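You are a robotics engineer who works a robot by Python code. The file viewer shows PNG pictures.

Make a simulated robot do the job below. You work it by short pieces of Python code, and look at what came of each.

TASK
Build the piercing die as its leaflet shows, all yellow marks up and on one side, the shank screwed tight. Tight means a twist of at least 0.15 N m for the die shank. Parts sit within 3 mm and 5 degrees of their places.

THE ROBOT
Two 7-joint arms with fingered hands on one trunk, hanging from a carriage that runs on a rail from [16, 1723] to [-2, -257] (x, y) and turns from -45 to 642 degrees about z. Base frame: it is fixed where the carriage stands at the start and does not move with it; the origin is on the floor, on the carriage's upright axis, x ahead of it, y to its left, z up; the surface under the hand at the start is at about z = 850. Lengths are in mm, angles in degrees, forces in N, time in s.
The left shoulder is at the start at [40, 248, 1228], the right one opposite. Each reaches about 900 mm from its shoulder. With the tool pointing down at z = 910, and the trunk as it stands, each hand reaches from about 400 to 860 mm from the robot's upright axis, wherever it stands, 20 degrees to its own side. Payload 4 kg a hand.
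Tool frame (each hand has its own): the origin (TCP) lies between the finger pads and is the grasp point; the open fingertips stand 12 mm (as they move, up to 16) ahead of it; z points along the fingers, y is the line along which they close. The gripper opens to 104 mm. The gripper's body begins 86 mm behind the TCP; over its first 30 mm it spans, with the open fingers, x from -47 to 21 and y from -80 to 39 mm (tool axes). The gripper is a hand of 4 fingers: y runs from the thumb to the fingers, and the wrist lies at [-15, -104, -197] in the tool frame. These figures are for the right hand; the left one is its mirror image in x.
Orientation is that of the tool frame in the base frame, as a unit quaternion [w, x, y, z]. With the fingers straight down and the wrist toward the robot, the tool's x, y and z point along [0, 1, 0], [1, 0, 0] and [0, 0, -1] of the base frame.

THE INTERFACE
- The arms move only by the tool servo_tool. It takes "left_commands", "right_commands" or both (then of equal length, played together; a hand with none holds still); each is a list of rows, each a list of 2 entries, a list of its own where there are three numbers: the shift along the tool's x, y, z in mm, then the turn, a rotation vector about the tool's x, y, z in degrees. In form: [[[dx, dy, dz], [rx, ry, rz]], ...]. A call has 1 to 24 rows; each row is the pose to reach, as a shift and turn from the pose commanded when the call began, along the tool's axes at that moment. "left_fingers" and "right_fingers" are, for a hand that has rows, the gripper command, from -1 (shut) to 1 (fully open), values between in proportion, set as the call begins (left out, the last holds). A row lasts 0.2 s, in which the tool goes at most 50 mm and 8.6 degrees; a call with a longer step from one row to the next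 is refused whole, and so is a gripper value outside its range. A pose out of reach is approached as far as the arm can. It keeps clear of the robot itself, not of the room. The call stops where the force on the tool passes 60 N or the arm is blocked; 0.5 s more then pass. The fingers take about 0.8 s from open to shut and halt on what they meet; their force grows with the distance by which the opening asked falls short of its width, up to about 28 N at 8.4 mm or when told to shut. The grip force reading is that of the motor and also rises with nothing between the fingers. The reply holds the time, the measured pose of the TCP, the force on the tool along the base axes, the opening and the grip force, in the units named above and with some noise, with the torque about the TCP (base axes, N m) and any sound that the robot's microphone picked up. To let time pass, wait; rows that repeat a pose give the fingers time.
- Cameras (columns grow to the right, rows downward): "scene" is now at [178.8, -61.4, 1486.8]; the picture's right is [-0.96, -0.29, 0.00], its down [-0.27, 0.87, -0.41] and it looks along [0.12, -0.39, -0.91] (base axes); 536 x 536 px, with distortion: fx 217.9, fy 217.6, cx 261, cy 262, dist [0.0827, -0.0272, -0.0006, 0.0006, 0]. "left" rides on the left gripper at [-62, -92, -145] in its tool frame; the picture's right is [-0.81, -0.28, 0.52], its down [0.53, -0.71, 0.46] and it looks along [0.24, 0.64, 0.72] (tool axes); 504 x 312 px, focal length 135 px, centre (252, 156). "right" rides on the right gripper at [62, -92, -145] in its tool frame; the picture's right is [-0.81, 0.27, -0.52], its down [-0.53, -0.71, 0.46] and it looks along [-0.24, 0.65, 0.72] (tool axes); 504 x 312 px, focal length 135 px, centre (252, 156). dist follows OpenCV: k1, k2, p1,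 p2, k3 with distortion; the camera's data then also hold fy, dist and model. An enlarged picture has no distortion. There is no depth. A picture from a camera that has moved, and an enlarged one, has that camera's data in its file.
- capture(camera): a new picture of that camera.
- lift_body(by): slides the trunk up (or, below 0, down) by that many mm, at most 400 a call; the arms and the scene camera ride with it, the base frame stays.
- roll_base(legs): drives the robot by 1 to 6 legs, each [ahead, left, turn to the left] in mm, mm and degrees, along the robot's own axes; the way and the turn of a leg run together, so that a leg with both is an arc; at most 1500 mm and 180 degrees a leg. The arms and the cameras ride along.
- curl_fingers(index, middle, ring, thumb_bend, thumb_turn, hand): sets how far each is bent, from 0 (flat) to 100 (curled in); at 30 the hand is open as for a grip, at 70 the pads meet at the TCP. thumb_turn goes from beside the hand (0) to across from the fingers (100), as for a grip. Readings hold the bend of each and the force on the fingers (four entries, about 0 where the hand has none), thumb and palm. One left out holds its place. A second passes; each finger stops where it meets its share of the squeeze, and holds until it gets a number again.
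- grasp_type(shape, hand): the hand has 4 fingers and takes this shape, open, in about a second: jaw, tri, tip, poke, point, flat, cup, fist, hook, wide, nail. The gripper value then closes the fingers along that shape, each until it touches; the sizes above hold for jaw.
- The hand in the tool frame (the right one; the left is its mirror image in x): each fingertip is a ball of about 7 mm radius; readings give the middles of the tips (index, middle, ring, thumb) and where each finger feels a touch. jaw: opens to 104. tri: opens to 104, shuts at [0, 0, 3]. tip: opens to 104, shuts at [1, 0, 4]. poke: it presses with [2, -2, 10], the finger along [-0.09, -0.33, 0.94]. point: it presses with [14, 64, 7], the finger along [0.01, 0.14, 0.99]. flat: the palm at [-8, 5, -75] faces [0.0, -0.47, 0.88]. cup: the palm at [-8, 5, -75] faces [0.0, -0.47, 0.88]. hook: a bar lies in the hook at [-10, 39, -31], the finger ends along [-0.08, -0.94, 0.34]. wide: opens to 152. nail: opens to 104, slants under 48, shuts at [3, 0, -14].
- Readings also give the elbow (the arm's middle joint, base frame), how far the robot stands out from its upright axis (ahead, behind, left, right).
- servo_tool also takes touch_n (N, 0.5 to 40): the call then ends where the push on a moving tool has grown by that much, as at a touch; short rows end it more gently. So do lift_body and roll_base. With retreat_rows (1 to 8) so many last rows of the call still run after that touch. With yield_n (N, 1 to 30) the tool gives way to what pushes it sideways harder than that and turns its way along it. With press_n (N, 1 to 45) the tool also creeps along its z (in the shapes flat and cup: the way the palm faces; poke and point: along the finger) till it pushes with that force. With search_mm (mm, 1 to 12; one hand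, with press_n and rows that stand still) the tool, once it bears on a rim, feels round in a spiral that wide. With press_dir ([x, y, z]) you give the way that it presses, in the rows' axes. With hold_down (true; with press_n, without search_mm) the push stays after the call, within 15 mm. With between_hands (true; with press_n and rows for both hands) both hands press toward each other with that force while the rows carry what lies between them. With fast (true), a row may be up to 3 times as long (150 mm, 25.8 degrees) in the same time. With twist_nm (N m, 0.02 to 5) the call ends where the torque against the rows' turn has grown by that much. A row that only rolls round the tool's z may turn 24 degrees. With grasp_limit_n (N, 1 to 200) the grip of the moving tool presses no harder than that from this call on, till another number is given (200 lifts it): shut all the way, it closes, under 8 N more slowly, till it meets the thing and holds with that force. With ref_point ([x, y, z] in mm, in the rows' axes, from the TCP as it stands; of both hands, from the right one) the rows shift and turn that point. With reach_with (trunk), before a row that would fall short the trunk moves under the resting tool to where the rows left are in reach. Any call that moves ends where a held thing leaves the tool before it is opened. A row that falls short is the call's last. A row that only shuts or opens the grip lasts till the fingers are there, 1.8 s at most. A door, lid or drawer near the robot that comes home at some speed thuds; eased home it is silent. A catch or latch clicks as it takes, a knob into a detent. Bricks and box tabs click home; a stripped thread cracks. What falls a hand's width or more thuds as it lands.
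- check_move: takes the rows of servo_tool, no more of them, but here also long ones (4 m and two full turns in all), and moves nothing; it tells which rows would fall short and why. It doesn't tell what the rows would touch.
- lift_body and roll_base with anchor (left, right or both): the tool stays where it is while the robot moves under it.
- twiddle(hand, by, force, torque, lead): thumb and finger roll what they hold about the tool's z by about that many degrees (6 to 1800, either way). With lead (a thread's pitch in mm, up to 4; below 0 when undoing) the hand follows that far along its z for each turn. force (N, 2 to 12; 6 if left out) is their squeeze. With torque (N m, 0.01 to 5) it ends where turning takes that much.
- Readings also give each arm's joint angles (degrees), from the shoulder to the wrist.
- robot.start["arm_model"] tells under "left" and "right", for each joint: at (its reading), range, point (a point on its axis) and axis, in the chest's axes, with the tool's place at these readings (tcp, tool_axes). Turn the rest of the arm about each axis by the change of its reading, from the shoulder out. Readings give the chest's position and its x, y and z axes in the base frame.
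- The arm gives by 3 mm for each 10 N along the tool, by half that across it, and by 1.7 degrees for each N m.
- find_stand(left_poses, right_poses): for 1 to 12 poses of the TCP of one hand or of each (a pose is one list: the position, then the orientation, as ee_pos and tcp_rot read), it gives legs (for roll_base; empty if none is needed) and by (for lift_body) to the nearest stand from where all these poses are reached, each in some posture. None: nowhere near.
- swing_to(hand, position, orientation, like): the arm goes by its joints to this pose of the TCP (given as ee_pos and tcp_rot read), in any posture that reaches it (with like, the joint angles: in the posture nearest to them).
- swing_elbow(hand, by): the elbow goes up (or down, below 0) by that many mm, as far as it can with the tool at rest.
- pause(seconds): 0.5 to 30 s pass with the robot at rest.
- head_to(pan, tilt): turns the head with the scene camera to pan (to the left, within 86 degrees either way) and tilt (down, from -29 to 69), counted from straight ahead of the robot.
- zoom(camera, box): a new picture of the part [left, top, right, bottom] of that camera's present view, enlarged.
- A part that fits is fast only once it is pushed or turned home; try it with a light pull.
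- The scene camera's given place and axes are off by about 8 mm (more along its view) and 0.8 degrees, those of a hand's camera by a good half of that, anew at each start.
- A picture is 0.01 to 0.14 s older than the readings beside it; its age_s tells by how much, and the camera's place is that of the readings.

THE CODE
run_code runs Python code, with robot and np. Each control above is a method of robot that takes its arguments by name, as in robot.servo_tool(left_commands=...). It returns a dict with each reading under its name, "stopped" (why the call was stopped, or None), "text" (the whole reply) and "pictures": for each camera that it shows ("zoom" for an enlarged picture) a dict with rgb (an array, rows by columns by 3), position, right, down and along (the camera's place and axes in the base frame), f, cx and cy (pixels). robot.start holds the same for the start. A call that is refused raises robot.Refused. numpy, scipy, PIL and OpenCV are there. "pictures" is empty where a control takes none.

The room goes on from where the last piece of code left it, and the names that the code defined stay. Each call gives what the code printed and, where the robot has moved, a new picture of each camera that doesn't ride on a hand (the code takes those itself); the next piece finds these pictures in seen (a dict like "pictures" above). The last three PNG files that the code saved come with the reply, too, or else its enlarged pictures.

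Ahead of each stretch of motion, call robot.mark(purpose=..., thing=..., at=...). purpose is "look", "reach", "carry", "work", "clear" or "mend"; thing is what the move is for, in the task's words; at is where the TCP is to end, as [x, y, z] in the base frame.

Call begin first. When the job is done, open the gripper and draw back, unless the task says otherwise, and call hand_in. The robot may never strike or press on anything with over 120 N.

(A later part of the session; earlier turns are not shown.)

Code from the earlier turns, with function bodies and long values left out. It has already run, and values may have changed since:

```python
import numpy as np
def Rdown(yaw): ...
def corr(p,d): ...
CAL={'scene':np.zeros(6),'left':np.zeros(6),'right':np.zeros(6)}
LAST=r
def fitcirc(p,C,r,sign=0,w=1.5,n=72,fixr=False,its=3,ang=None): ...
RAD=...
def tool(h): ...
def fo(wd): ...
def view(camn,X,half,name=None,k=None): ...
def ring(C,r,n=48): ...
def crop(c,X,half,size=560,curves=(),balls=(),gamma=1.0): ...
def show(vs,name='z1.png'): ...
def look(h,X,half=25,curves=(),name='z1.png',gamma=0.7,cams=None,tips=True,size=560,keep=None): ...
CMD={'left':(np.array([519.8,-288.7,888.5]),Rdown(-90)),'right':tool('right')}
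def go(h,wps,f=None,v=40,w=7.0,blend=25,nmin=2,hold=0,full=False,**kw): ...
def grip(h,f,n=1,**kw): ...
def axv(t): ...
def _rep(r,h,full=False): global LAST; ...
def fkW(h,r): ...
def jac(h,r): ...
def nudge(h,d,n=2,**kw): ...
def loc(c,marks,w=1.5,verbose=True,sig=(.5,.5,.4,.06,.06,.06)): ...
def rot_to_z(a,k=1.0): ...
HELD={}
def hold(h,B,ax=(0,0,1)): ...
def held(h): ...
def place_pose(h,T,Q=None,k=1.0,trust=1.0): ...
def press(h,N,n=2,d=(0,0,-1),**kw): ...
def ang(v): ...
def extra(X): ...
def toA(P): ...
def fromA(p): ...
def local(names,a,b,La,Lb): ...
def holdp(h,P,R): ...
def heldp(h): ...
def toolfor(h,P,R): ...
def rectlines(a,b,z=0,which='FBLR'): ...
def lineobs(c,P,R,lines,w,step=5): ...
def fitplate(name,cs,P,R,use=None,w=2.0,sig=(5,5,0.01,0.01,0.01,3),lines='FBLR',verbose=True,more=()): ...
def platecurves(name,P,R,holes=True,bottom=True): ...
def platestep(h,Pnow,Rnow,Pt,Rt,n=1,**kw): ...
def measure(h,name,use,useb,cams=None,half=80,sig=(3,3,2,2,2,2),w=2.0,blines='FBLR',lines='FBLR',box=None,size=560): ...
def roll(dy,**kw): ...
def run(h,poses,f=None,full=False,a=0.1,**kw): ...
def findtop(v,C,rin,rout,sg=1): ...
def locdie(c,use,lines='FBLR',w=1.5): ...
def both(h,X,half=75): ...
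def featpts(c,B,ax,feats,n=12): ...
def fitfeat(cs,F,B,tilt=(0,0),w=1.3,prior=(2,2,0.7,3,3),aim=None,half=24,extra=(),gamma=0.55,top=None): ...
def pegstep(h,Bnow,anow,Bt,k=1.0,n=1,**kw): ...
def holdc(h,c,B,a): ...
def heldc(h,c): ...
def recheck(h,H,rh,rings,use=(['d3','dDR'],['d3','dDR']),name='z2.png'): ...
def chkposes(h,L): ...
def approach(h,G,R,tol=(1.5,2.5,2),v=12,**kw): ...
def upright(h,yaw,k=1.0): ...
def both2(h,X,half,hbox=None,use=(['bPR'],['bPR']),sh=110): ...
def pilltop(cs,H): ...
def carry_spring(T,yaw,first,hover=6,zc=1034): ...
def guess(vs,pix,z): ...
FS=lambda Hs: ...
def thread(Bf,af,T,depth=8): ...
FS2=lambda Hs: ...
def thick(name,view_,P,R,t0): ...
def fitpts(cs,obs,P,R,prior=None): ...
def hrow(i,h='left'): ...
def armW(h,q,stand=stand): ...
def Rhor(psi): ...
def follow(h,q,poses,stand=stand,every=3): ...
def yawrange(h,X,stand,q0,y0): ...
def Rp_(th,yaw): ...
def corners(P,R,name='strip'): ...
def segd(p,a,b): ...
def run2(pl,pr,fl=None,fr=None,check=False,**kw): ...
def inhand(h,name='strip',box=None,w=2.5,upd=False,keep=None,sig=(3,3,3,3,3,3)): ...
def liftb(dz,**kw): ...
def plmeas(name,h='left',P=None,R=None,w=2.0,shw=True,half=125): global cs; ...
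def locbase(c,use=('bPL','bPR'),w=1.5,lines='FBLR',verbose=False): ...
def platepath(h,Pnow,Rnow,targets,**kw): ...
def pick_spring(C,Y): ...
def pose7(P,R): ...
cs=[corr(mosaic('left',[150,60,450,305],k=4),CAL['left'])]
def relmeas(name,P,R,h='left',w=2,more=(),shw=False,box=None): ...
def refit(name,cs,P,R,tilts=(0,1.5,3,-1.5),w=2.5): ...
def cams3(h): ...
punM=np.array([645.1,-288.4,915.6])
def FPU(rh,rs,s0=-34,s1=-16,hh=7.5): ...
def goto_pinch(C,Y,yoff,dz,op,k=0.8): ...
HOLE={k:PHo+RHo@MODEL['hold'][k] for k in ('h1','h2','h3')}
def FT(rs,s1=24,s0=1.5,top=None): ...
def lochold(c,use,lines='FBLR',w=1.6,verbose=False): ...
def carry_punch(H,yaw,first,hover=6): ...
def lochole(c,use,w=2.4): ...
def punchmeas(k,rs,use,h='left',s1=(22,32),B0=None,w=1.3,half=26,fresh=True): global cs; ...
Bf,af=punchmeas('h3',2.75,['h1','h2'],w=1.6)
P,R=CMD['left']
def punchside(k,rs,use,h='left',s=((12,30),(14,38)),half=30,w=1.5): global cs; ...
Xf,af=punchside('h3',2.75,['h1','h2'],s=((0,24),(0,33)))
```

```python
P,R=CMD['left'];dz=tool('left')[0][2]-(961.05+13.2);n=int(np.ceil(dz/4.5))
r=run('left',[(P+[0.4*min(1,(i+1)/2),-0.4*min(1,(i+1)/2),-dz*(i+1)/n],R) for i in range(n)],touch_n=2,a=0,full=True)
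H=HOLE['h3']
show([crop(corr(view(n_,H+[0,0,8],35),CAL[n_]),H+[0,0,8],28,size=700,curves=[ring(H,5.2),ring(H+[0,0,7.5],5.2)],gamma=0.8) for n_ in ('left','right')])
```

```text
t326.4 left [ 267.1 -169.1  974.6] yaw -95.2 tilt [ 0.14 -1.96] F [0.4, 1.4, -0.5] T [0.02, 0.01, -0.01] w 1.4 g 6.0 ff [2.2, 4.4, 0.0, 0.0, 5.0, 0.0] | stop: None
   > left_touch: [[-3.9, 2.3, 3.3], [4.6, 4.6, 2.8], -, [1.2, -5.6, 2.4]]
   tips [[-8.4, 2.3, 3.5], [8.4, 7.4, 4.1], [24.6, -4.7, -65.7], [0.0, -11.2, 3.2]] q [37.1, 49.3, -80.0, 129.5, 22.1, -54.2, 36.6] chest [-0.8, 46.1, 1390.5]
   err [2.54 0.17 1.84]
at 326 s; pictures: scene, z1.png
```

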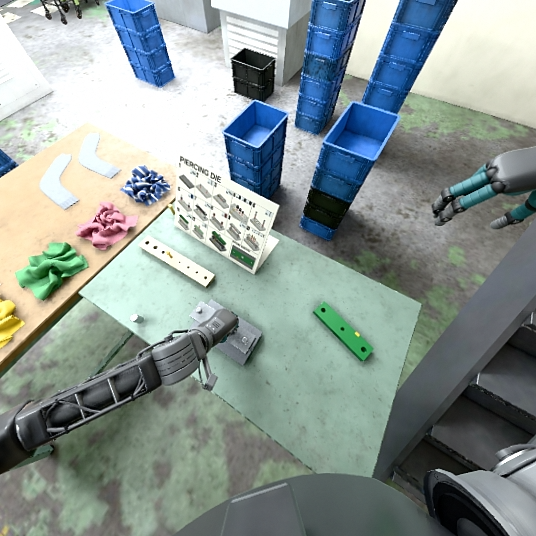

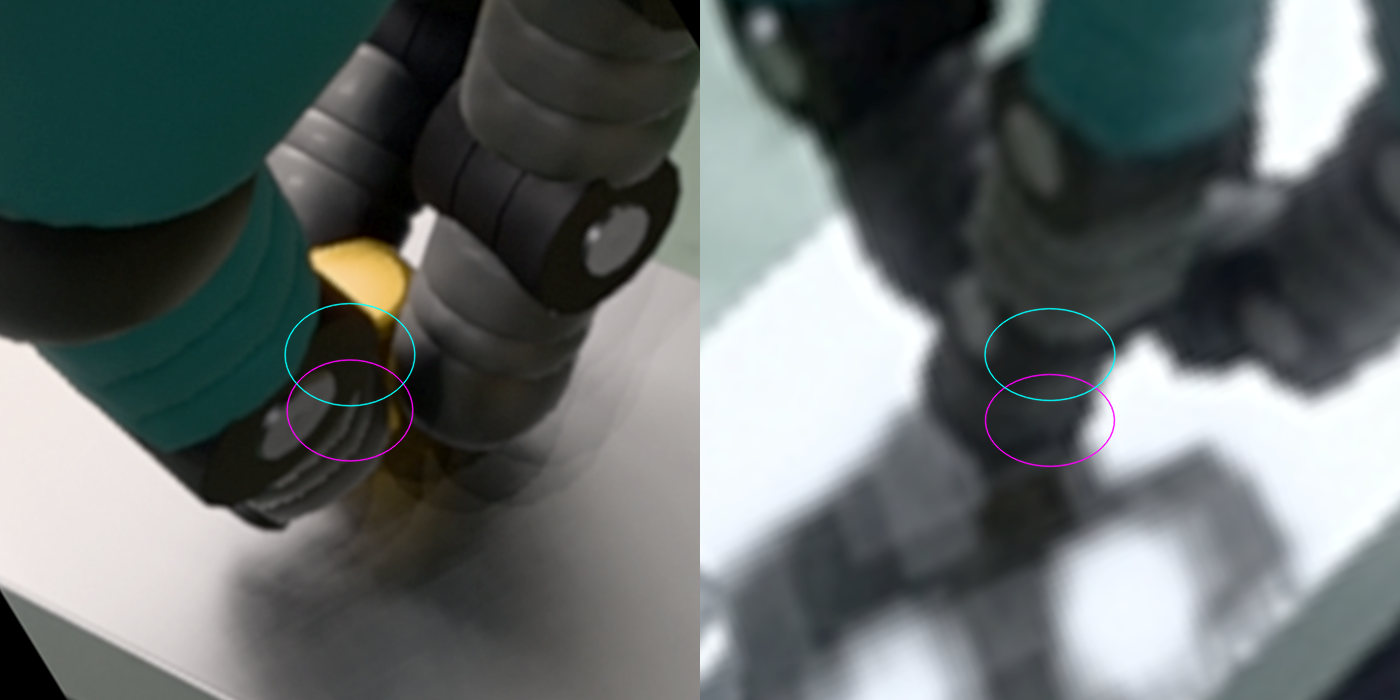

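```python
r=grip('left',fo(30))
show([crop(corr(view(n_,H+[0,0,8],35),CAL[n_]),H+[0,0,8],28,size=700,curves=[ring(H,5.2),ring(H+[0,0,7.5],5.2)],gamma=0.8) for n_ in ('left','right')])
print([l for l in r['text'].split('\n') if 'sound' in l.lower() or 'heard' in l.lower()])
```

```text
t327.6 left [ 266.9 -169.2  974.5] yaw -95.2 tilt [ 0.14 -1.96] F [0.0, -0.4, -0.1] T [0.01, -0.01, 0.02] w 31.5 g 0.0 ff [0.1, 0.0, 0.1, 0.1, 0.0, 0.0] | stop: None
   tips [[-9.3, 22.1, 3.7], [9.1, 21.5, 4.5], [25.1, -7.2, -57.5], [-0.2, -23.5, 2.8]] q [37.0, 49.3, -80.0, 129.6, 22.0, -54.2, 36.6] chest [-0.8, 46.0, 1390.5]
   err [2.34 0.07 1.74]
[]
at 328 s; pictures: scene, z1.png
```

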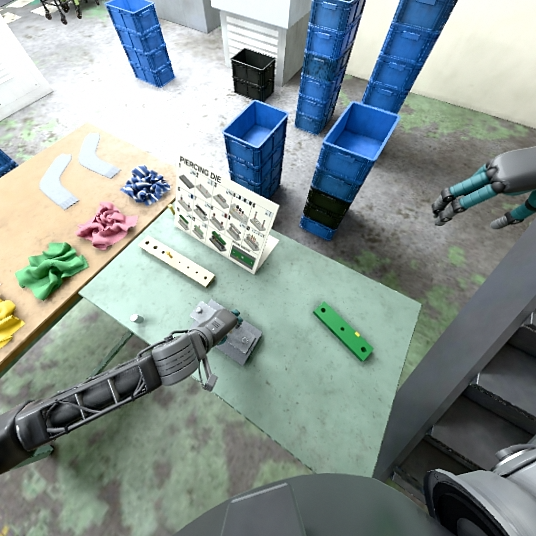

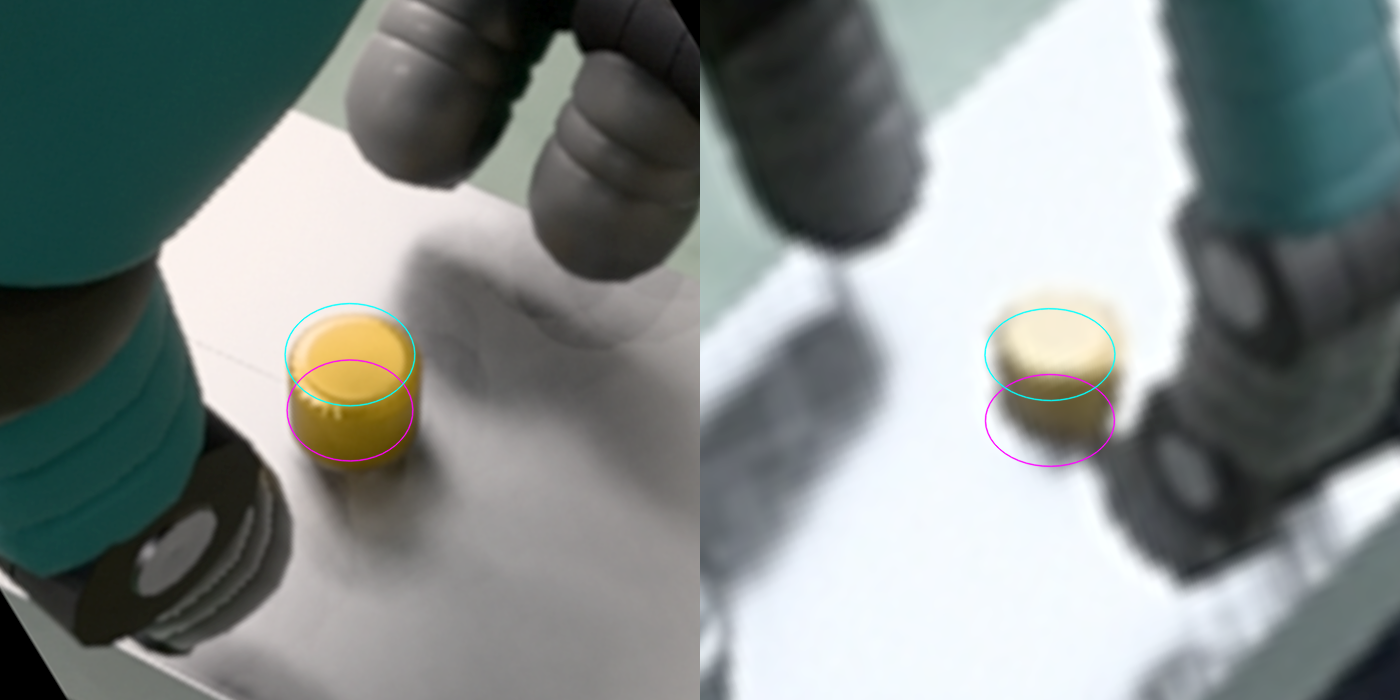

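```python
robot.mark(purpose='clear',thing='small punch',at=[268,-169,1012])
P,R=CMD['left'];Y=-85;off=(CMD['left'][0]-tool('left')[0])*0.7
robot.mark(purpose='reach',thing='medium punch',at=[float(v) for v in punM])
r=go('left',[([P[0],P[1],1012],R),([440,-218,1018],Rdown(-88)),(punM+[-20,8,75],Rdown(Y)),(punM+[0,0,45],None),(punM+off+[0,0,17],None)],f=fo(33),v=42,blend=15,full=True,a=0.3)
vs=look('left',punM-[0,0,15],35,curves=[ring(punM,6.7),ring(punM-[0,0,7.5],6.7),ring(np.r_[punM[:2],873.5],4.3)],tips=(0,1,3),size=700,name='z2.png')
c2=[v['src'] for v in vs]
Tl,al=fitfeat(c2[:1],[FPU(6.7,4.2)],punM,w=1.6,prior=(2,2,0.6,.5,.5),aim=punM-[0,0,15],half=30)
cr=lochole(corr(view('right',H+[25,0,5],60),CAL['right']),['h1','h2']);sc=lochole(corr(view('scene',H+[25,0,5],60),CAL['scene']),['h1','h2'])
show([crop(c,H+[0,0,4],20,size=600,curves=[ring(H,5.2),ring(H+[0,0,7.5],5.2)]) for c in (cr,sc)],'z3.png')
```

```text
t330.8 left [ 649.  -286.6  932.9] yaw -85.1 tilt [-0.1  -0.35] F [-0.3, -0.5, 0.1] T [-0.02, 0.03, -0.01] w 34.2 g 0.0 ff [0.0, 0.0, 0.1, 0.1, 0.0, 0.0] | stop: None
   tips [[-7.4, 24.1, 4.0], [9.8, 22.8, 5.1], [24.8, -7.3, -56.1], [-0.2, -24.2, 3.3]] q [56.3, 30.6, -68.3, 50.4, 85.7, -40.9, -32.7] chest [0.7, 46.0, 1389.5]
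   (resync, err [5.54 1.85 1.52] )
fit bottom [ 644.57 -287.14  916.88] tilt [ 0.22 -0.05] moved [-0.53  1.26  1.28] n [68] med 0.13
    right h1 [2.71 0.52] r 5.77 e 0.14
    right h2 [2.24 0.71] r 4.38 e 0.18
    scene h1 [-0.29 -0.26] r 6.29 e 0.06
    scene h2 [-0.27 -0.21] r 4.76 e 0.05
at 331 s; pictures: scene, z2.png, z1.png, z3.png
```

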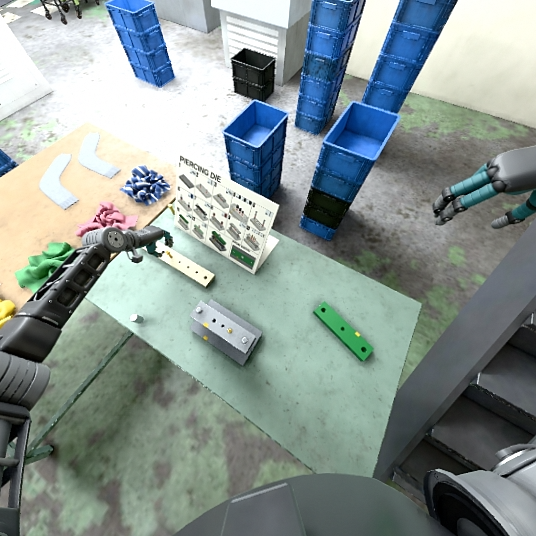

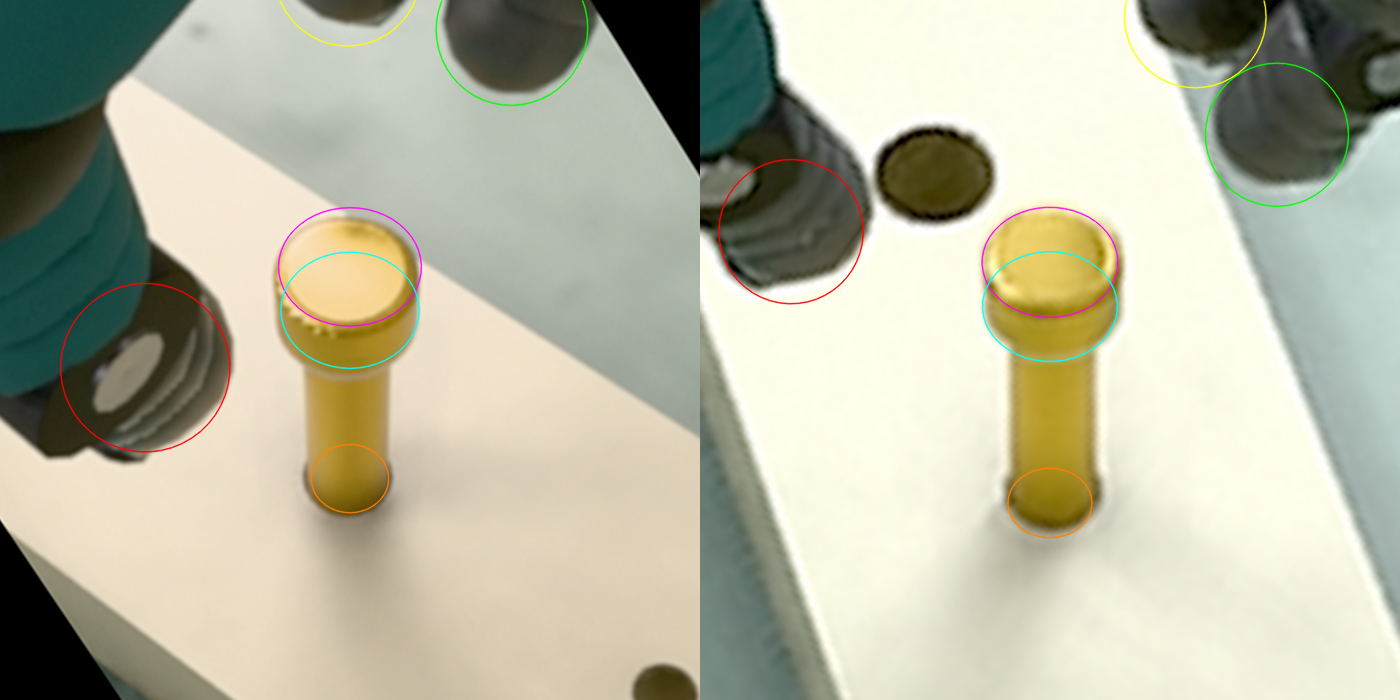

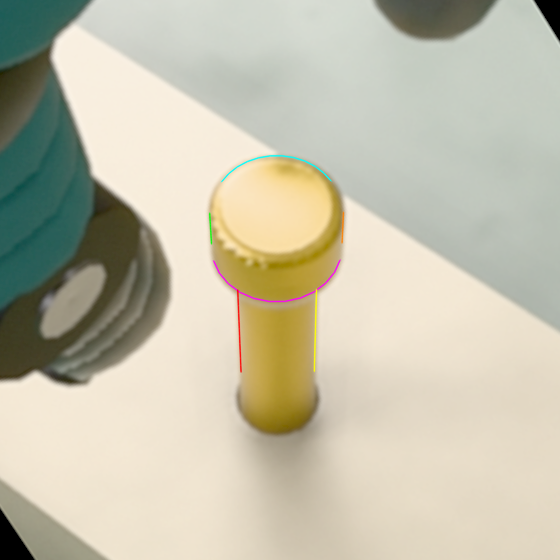

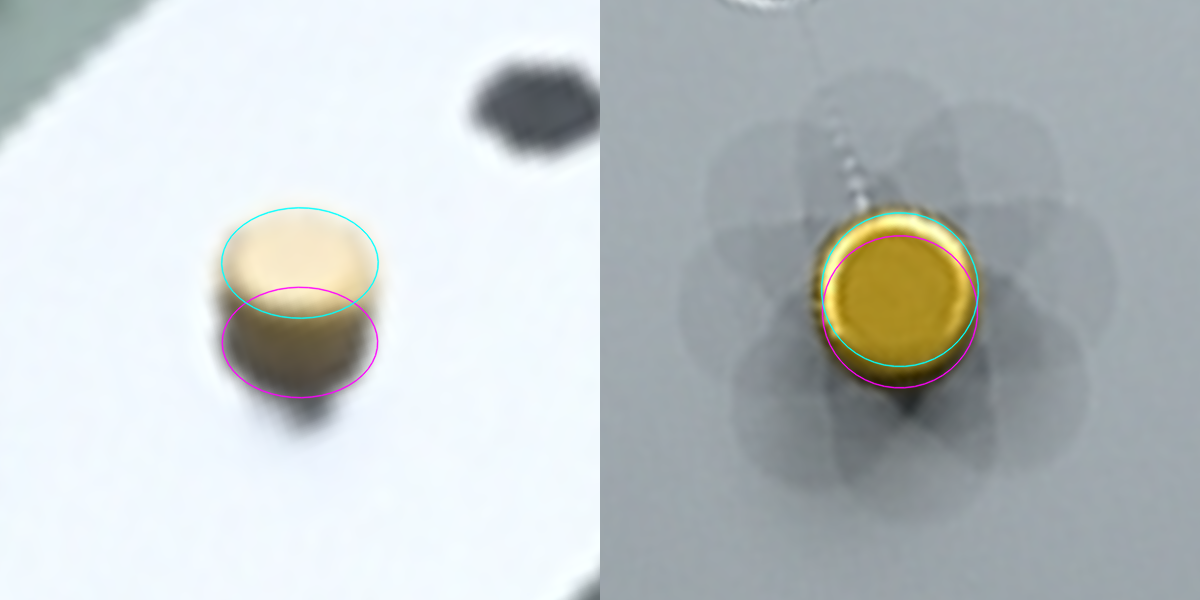

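```python
def headcheck(C,rh,rs,name='z2.png',s0=-34):
    global vs
    vs=look('left',C-[0,0,10],30,curves=[ring(C,rh),ring(C-[0,0,7.5],rh)],tips=(0,1,3),size=700,name=name)
    Tl,al=fitfeat([vs[0]['src']],[FPU(rh,rs,s0=s0)],C,w=1.7,prior=(2,2,0.6,.5,.5),aim=C-[0,0,15],half=30)
    P,R=tool('left');e=R.T@(Tl-P);print('top in tool',e,'nominal',R.T@(C-P));return e,R.T@(C-P)
r=goto_pinch(0.6*Tl+0.4*punM,Y,-0.5,0.8,31)
e,en=headcheck(punM,6.7,4.2)
```

```text
t332.2 left [ 641.5 -290.8  915.4] yaw -85.2 tilt [-0.01  0.34] F [-0.4, -0.2, 0.6] T [0.0, 0.04, 0.02] w 28.3 g 0.3 ff [0.0, 0.0, 0.0, 0.0, 0.0, 0.1] | stop: None
   tips [[-8.4, 23.5, 3.9], [9.6, 21.5, 3.7], [24.8, -7.3, -56.1], [0.1, -23.7, 3.8]] q [55.4, 28.7, -68.6, 48.4, 84.8, -39.9, -32.9] chest [0.6, 46.0, 1389.5]
   err [-3.33 -2.66 -0.17]
fit bottom [ 645.08 -288.21  916.37] tilt [0.31 0.16] moved [-0.02  0.19  0.77] n [60] med 0.09
top in tool [ 3.79 -2.29 -0.95] nominal [ 3.79 -2.09 -0.19]
at 332 s; pictures: scene, z2.png, z1.png
```

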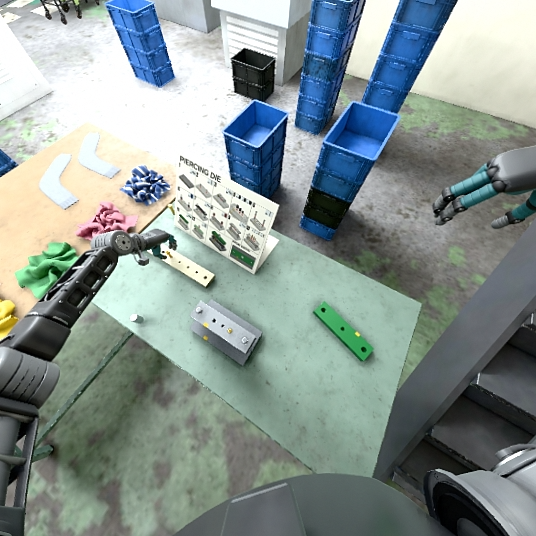

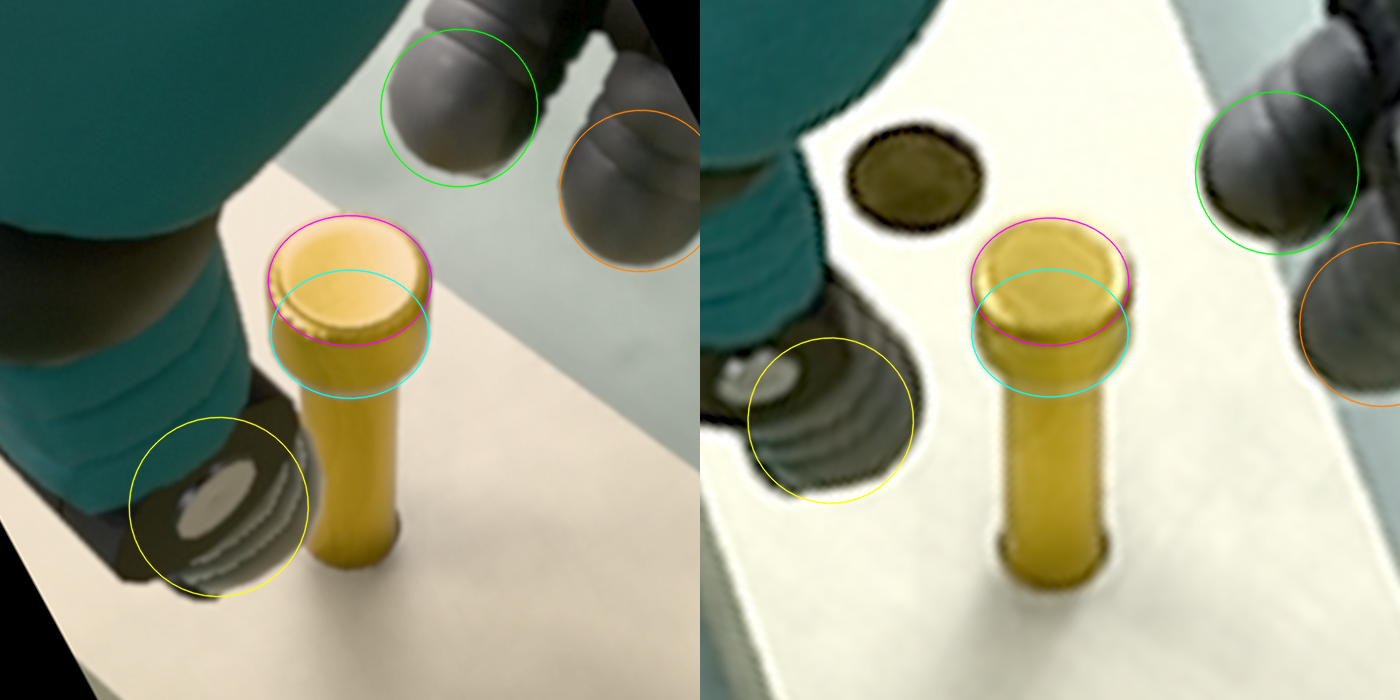

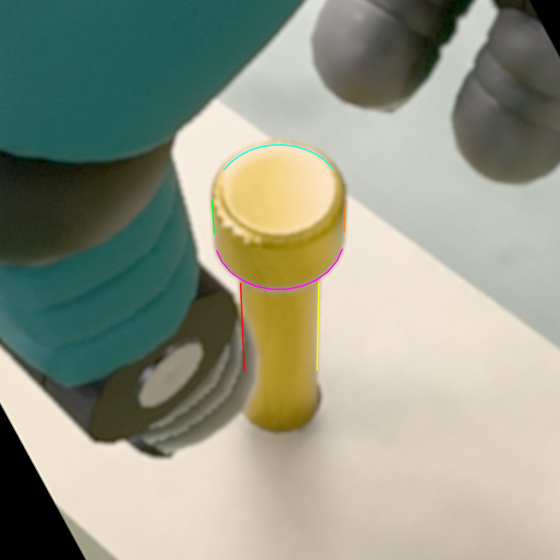

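```python
P,R=tool('left')
r=nudge('left',R@[3.4,-1.6,0],n=1,touch_n=3)
e,en=headcheck(punM,6.7,4.2)
if abs(e[0])<1.3 and abs(e[1]+0.5)<2.2 and -2.0<e[2]<0.6:
    r=grip('left',-1,grasp_limit_n=8)
    vs=look('left',punM-[0,0,10],30,curves=[ring(punM,6.7),ring(punM-[0,0,7.5],6.7)],tips=(0,1,3),size=700,name='z2.png')
```

```text
t332.7 left [ 644.4 -287.9  914.1] yaw -85.1 tilt [-0.01  0.34] F [0.6, -0.4, -0.3] T [0.0, 0.0, 0.02] w 28.3 g 0.1 ff [0.1, 0.0, 0.0, 0.0, 0.1, 0.0] | stop: None
   err [-3.02 -1.11 -1.44]
fit bottom [ 644.33 -287.56  916.4 ] tilt [ 0.23 -0.02] moved [-0.77  0.84  0.8 ] n [66] med 0.10
top in tool [-0.04 -0.36 -2.3 ] nominal [ 0.65  0.55 -1.5 ]
at 333 s; pictures: scene, z2.png, z1.png
```

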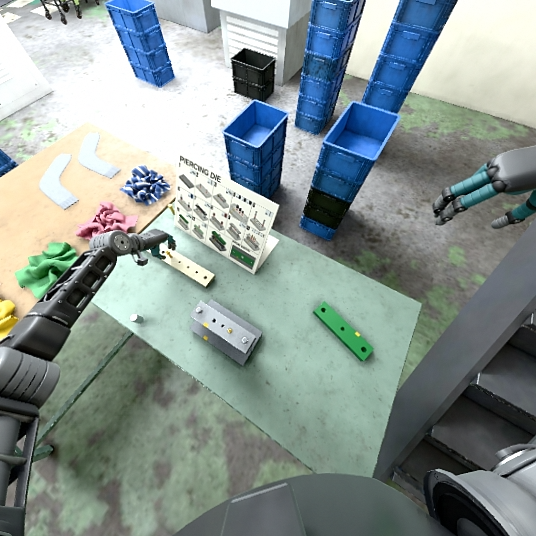

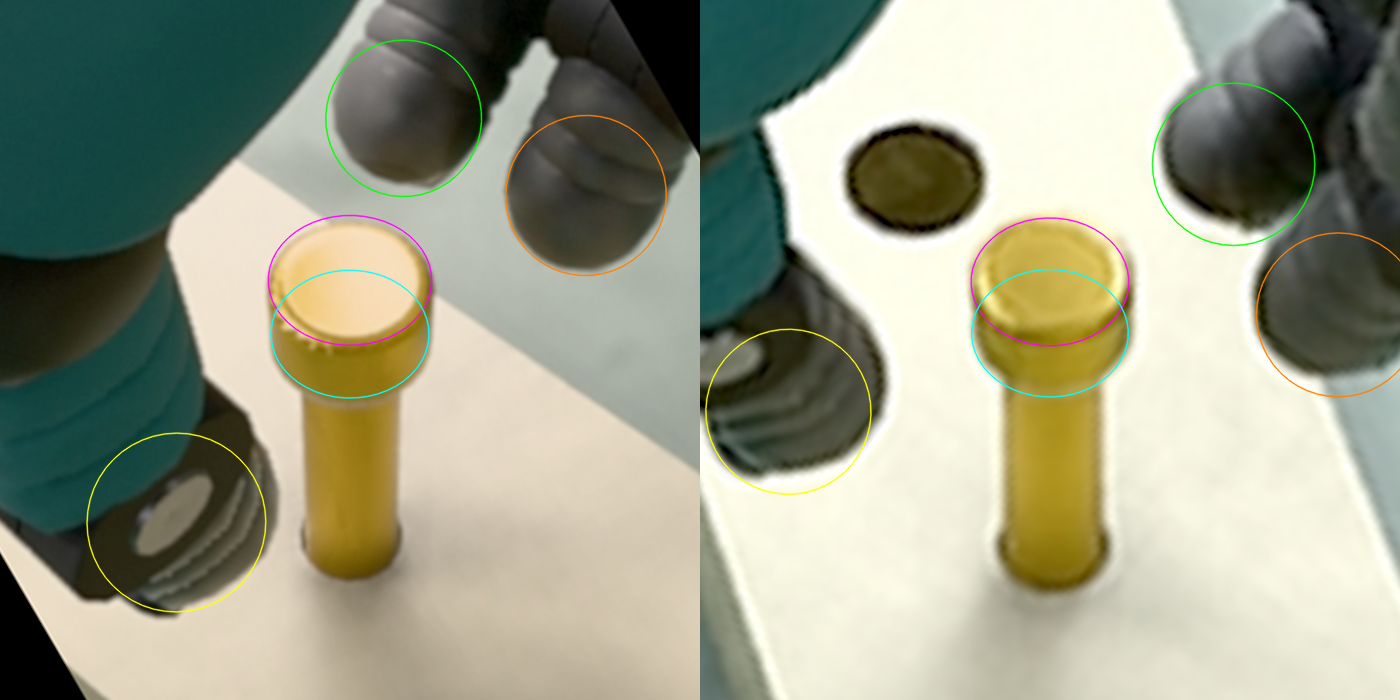

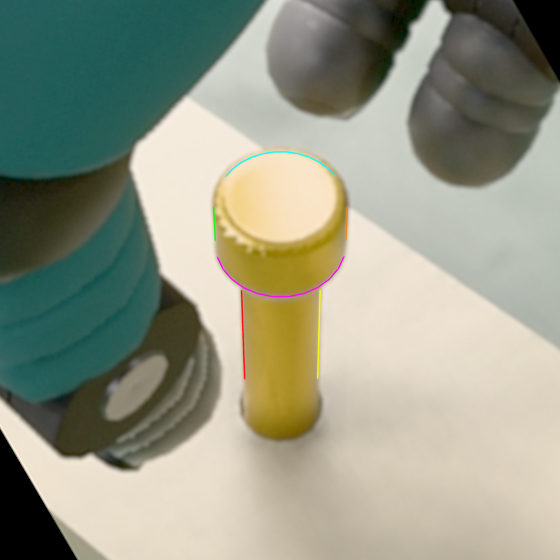

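```python
r=grip('left',-1,grasp_limit_n=8)
ff=LAST['left_finger forces']
if min(ff[0],ff[1],ff[4])>1.2:
    P,R=CMD['left']
    robot.mark(purpose='carry',thing='medium punch into the middle hole of the holder',at=[float(v) for v in HOLE['h2']+[0,0,13]])
    r=run('left',[(P+[0,0,z],R) for z in (3,8,14,22,32,42)],full=True,a=0)
Pt,Rt=tool('left');guessT=Pt+Rt@[0,-1,-2]
vs=look('left',guessT-[0,0,25],42,tips=(0,1,3),size=800,name='z2.png')
```

```text
t334.1 left [ 644.3 -287.9  914. ] yaw -85.2 tilt [-0.01  0.34] F [0.4, 0.3, 0.2] T [0.0, 0.0, 0.01] w 4.6 g 8.4 ff [3.4, 5.0, 0.1, 0.1, 6.4, 0.0] | stop: None
   > left_touch: [[-3.6, 5.1, 5.3], [6.2, 6.1, 3.8], -, [1.1, -5.9, 3.1]]
   tips [[-8.9, 6.8, 4.2], [9.0, 10.3, 4.3], [25.0, -7.7, -58.3], [0.3, -11.4, 3.2]] q [55.3, 28.6, -68.2, 47.6, 85.4, -40.0, -34.1] chest [0.6, 46.0, 1389.4]
   err [-3.12 -1.11 -1.54]
t335.7 left [ 645.2 -288.9  955.5] yaw -85.2 tilt [0.1  0.35] F [-0.3, -0.3, 0.4] T [0.01, 0.05, -0.01] w 4.1 g 8.3 ff [3.5, 5.5, 0.1, 0.0, 7.0, 0.0] | stop: None
   > left_touch: [[-5.1, 5.2, 4.4], [5.3, 5.8, 4.0], -, [-0.4, -5.6, 3.1]]
   tips [[-8.9, 6.8, 4.2], [7.8, 9.8, 4.0], [25.1, -4.4, -66.0], [-1.1, -11.8, 3.4]] q [57.5, 32.7, -68.4, 55.4, 82.4, -43.2, -27.5] chest [0.6, 45.9, 1389.5]
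   err [-2.22 -2.11 -2.04]
at 336 s; pictures: scene, z2.png
```

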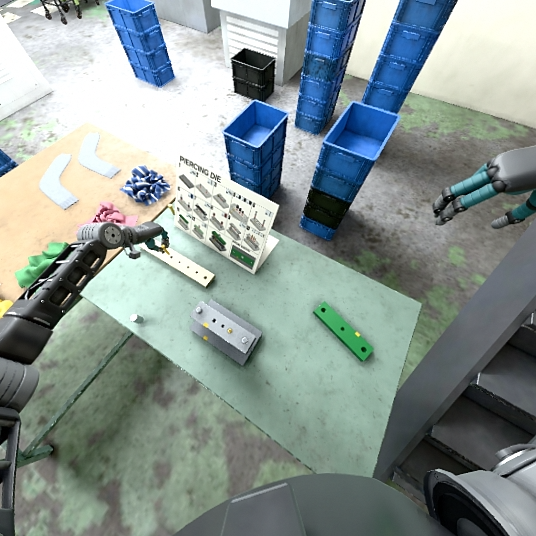

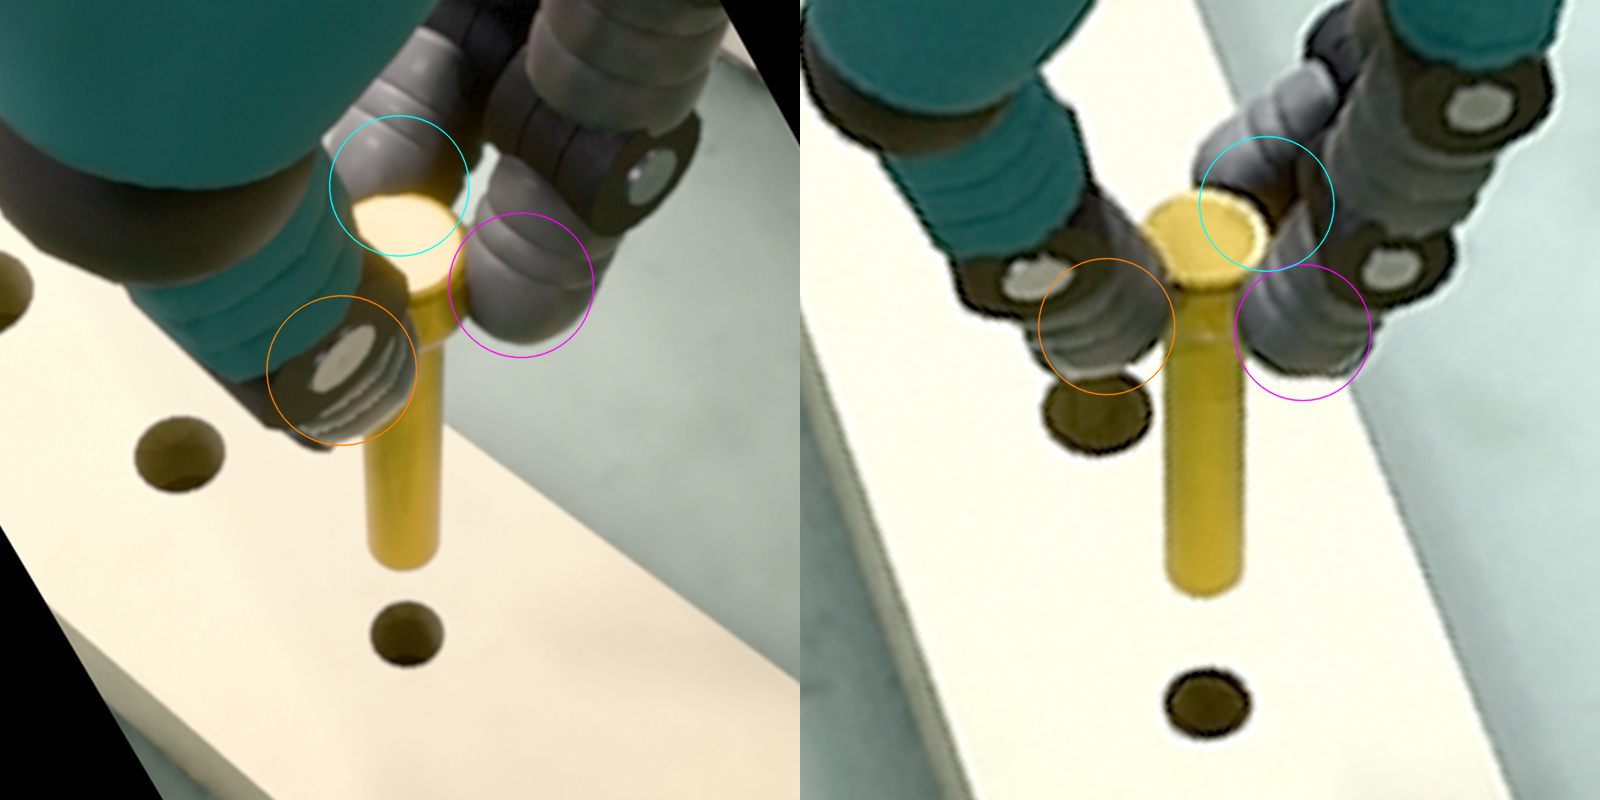

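```python
c2=[v['src'] for v in vs]
Xb_=Pt+Rt@[-0.3,-1,58.0]
Bf,af=fitfeat(c2[:1],[FT(4.2,24)],Xb_,w=1.8,prior=(2,2,1.0,1,1),aim=Xb_+[0,0,25],half=38)
hold('left',Bf,af);print(HELD['left'],'tilt in tool',np.degrees(HELD['left'][1][:2]))
P,R=CMD['left']
carry_punch(HOLE['h2'],-95,[(P+[-25,8,50],None),([490,-215,1062],None)])
B,a=held('left');print(B-HOLE['h2'])
Bf,af=punchmeas('h2',4.2,['h1'],w=1.8)
```

```text
fit bottom [ 645.59 -289.11  898.65] tilt [0.01 0.34] moved [ 0.67 -1.53  1.14] n [36] med 0.13
(array([ 0.24,  0.58, 56.85]), array([ 0.  , -0.01, -1.  ])) tilt in tool [ 0.17 -0.68]
t338.9 left [ 292.9 -169.3 1023.5] yaw -94.8 tilt [0.38 0.79] F [0.2, 0.5, -0.1] T [0.01, 0.01, 0.02] w 4.1 g 8.1 ff [3.5, 5.4, 0.1, 0.0, 6.6, 0.0] | stop: None
   > left_touch: [[-4.4, 3.7, 4.0], [6.3, 5.5, 4.0], -, [0.7, -6.0, 3.3]]
   tips [[-8.9, 6.8, 4.2], [7.8, 9.8, 4.0], [25.1, -4.4, -66.0], [-1.1, -11.8, 3.4]] q [47.9, 52.4, -80.3, 133.0, 35.1, -58.6, 35.4] chest [0.6, 46.0, 1389.4]
   (resync, err [-4.3  -1.17 -1.43] )
[-3.04  0.01  5.6 ]
    left h1 [-1.51 -0.62] r 6.24 e 0.05
    right h1 [2.85 0.64] r 5.93 e 0.18
fit bottom [ 295.08 -168.33  966.04] tilt [ 0.32 -0.6 ] moved [ 1.62  0.78 -0.61] n [34, 35] med 0.13
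tip - hole [-1.43  0.79  4.99]
at 339 s; pictures: scene, z1.png
```

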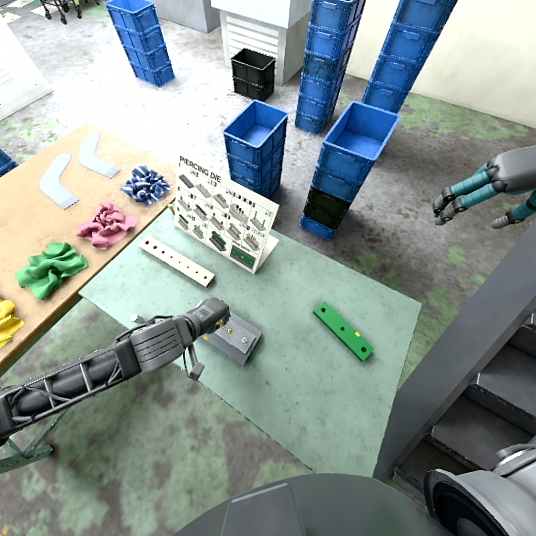

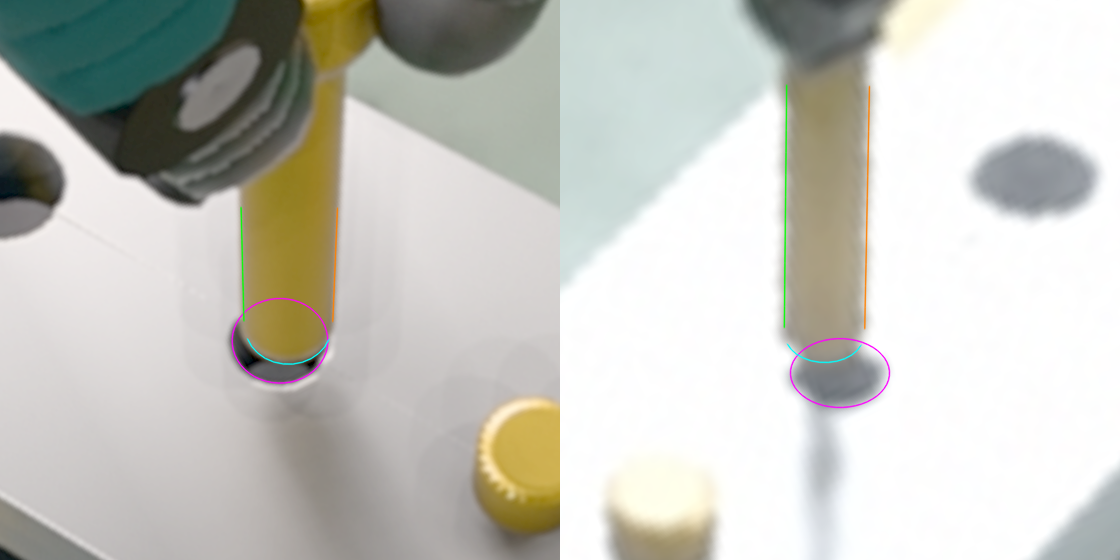

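```python
def enter(k,Bf,af,gain=0.9,depth=6):
    H=HOLE[k];Q=rot_to_z(af,0.9);d=(H-Bf)*[gain,gain,0]
    z0=Bf[2]
    tg=[(Bf+d+[0,0,min(0,H[2]+3.0-z0)],Q)]+[(np.r_[(Bf+d)[:2],H[2]+z],Q) for z in (0.5,-2.5,-depth)]
    return platepath('left',Bf,np.eye(3),tg,touch_n=1.6,full=True)
r=enter('h2',Bf,af)
Xf,af=punchside('h2',4.2,['h1'],s=((0,24),(0,33)))
```

```text
t340.4 left [ 296.1 -169.6 1016.9] yaw -94.8 tilt [0.59 0.43] F [-0.5, 0.5, 1.2] T [0.01, -0.01, -0.05] w 4.3 g 8.4 ff [3.8, 5.7, 0.0, 0.1, 7.2, 0.0] | stop: stopped in row 4 (left hand): the force on the tool changed by as much as was asked; the commanded pose now lies on the row's line, as far along as the tool got
   > left_touch: [[-5.0, 4.3, 3.6], [6.0, 6.1, 4.3], -, [-0.4, -6.1, 2.7]]
   > stopped in row 4 (left hand): the force on the tool changed by as much as was asked; the commanded pose now lies on the row's line, as far along as the tool got
   tips [[-8.9, 6.8, 4.2], [8.3, 8.5, 3.7], [25.1, -4.4, -66.0], [-1.1, -11.8, 3.4]] q [47.1, 52.5, -80.5, 132.3, 33.8, -57.6, 35.3] chest [0.6, 46.0, 1389.4]
   (resync, err [ 2.21 -0.13  4.39] )
    left h1 [-0.72 -0.12] r 6.26 e 0.05
    right h1 [2.65 0.53] r 5.96 e 0.10
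fit bottom [ 297.85 -169.18  961.05] tilt [-0.32 -0.28] moved [-0.65 -0.19 -0.  ] n [24, 24] med 0.14
depth 1.6 at plate [ 1.34 -0.07 -0.  ]
at 340 s; pictures: scene, z1.png
```

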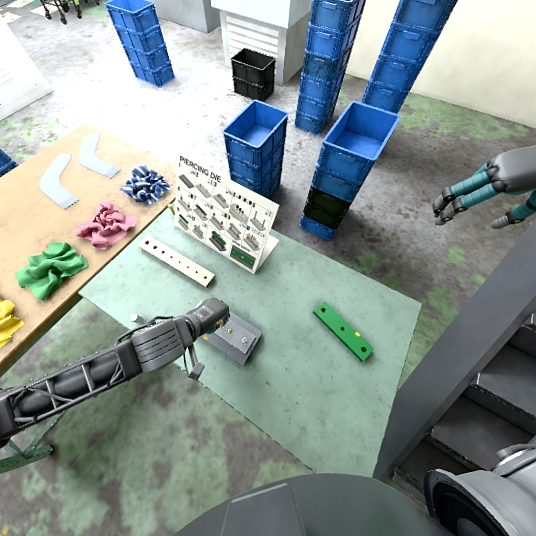

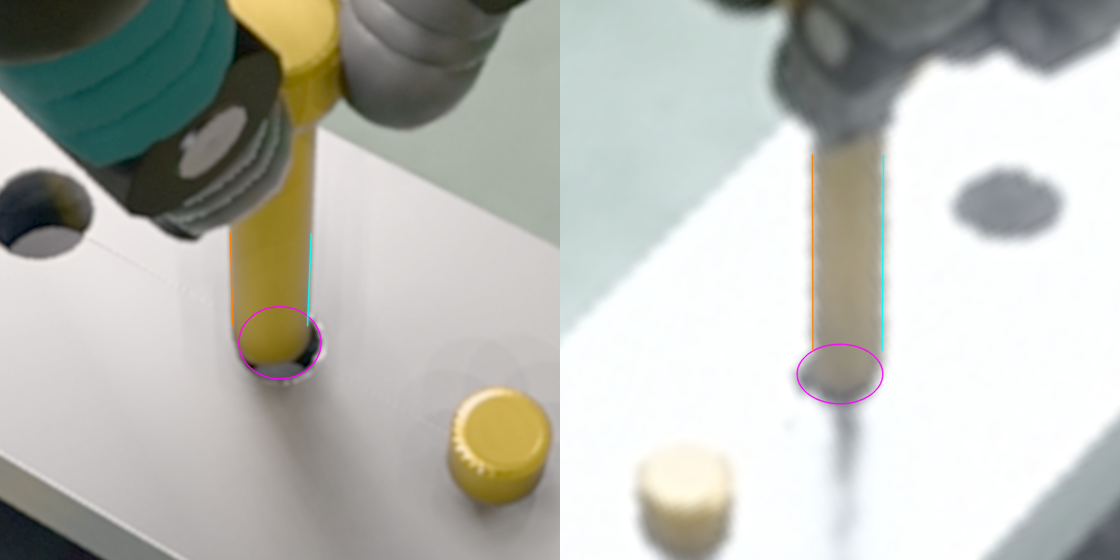

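```python
P,R=CMD['left']
r=run('left',[(P+[-1.4,0.1,0.4],R),(P+[-1.4,0.1,-1.5],R),(P+[-1.4,0.1,-5],R)],touch_n=2,a=0,full=True)
Xf,af=punchside('h2',4.2,['h1'],s=((0,24),(0,33)))
```

```text
t341.4 left [ 294.1 -169.  1012.8] yaw -94.8 tilt [0.59 0.43] F [-0.1, -0.1, -1.7] T [-0.01, 0.03, -0.02] w 5.2 g 7.7 ff [4.3, 5.4, 0.0, 0.0, 7.4, 0.0] | stop: None
   > left_touch: [[-4.9, 3.6, 4.6], [6.4, 5.9, 4.4], -, [0.1, -6.1, 3.6]]
   tips [[-8.9, 6.8, 4.2], [8.3, 8.5, 3.7], [25.1, -4.4, -66.0], [-2.0, -11.6, 3.4]] q [46.5, 52.2, -80.7, 132.0, 32.8, -57.4, 35.5] chest [0.6, 46.0, 1389.4]
   err [-0.6  0.5  0.9]
    left h1 [-0.22  0.19] r 6.28 e 0.05
    right h1 [2.76 0.61] r 5.94 e 0.16
fit bottom [ 295.93 -168.63  961.05] tilt [-0.66 -1.25] moved [-0.58 -0.22 -0.  ] n [22, 24] med 0.14
depth 5.7 at plate [-0.58  0.49 -0.  ]
at 341 s; pictures: scene, z1.png
```

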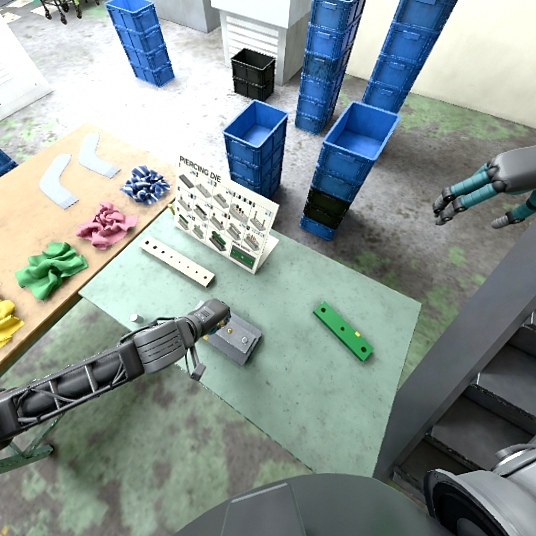

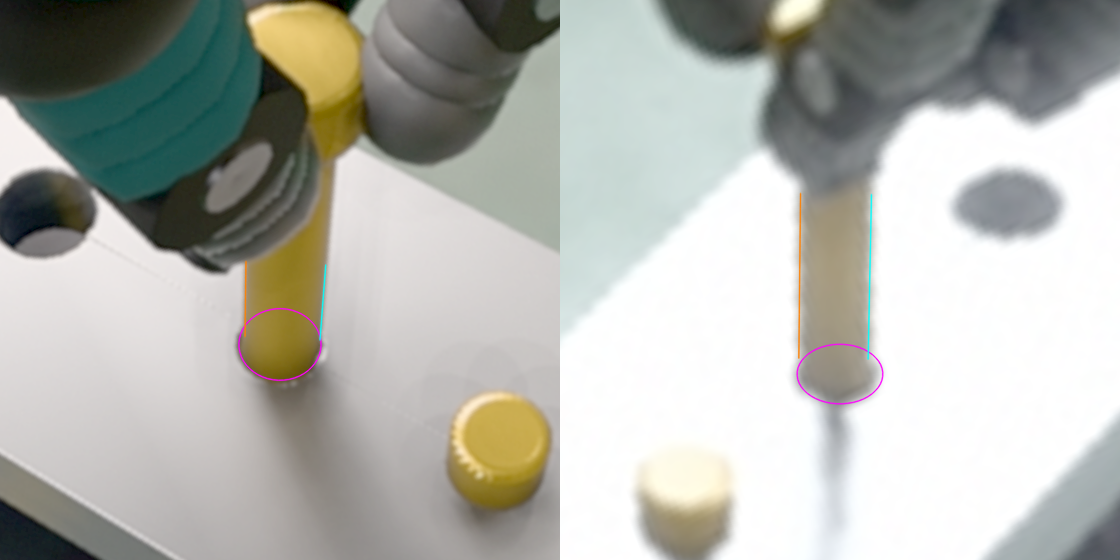

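```python
def lower_punch(k,sh,rh,op):
    P,R=CMD['left'];dz=tool('left')[0][2]-(961.05+13.2);n=int(np.ceil(dz/4.5))
    r=run('left',[(P+[sh[0]*min(1,(i+1)/3),sh[1]*min(1,(i+1)/3),-dz*(i+1)/n],R) for i in range(n)],touch_n=2.2,a=0,full=True)
    if tool('left')[0][2]<977.5: r=grip('left',fo(op))
    H=HOLE[k]
    show([crop(corr(view(n_,H+[0,0,8],35),CAL[n_]),H+[0,0,8],28,size=700,curves=[ring(H,rh),ring(H+[0,0,7.5],rh)],gamma=0.8) for n_ in ('left','right')])
lower_punch('h2',(0.9,0.8),6.7,34)
```

```text
t343.8 left [ 294.6 -167.2  973.1] yaw -94.8 tilt [0.48 0.44] F [0.2, -1.0, -0.3] T [-0.01, 0.01, 0.01] w 4.7 g 6.3 ff [2.7, 3.5, 0.0, 0.0, 4.6, 0.0] | stop: None
   > left_touch: [[-5.1, 4.6, 4.7], [5.9, 6.9, 4.1], -, [0.8, -5.9, 2.9]]
   tips [[-8.9, 6.8, 4.2], [8.7, 10.2, 4.6], [25.1, -4.4, -66.0], [-0.4, -12.3, 3.5]] q [42.7, 51.2, -82.3, 127.5, 28.3, -53.1, 35.1] chest [0.6, 46.0, 1389.4]
   err [-1.    1.5  -0.25]
t345.1 left [ 294.3 -167.5  973.5] yaw -94.8 tilt [0.59 0.43] F [-0.2, 1.6, -0.3] T [0.01, 0.01, 0.0] w 34.1 g 0.1 ff [0.1, 0.1, 0.0, 0.1, 0.0, 0.1] | stop: None
   tips [[-7.7, 24.5, 4.3], [7.6, 24.6, 2.5], [25.0, -7.1, -56.0], [0.1, -25.2, 3.6]] q [42.8, 51.1, -82.3, 127.5, 28.3, -53.2, 35.2] chest [0.6, 46.0, 1389.4]
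   err [-1.3   1.2   0.15]
at 345 s; pictures: scene, z1.png
```

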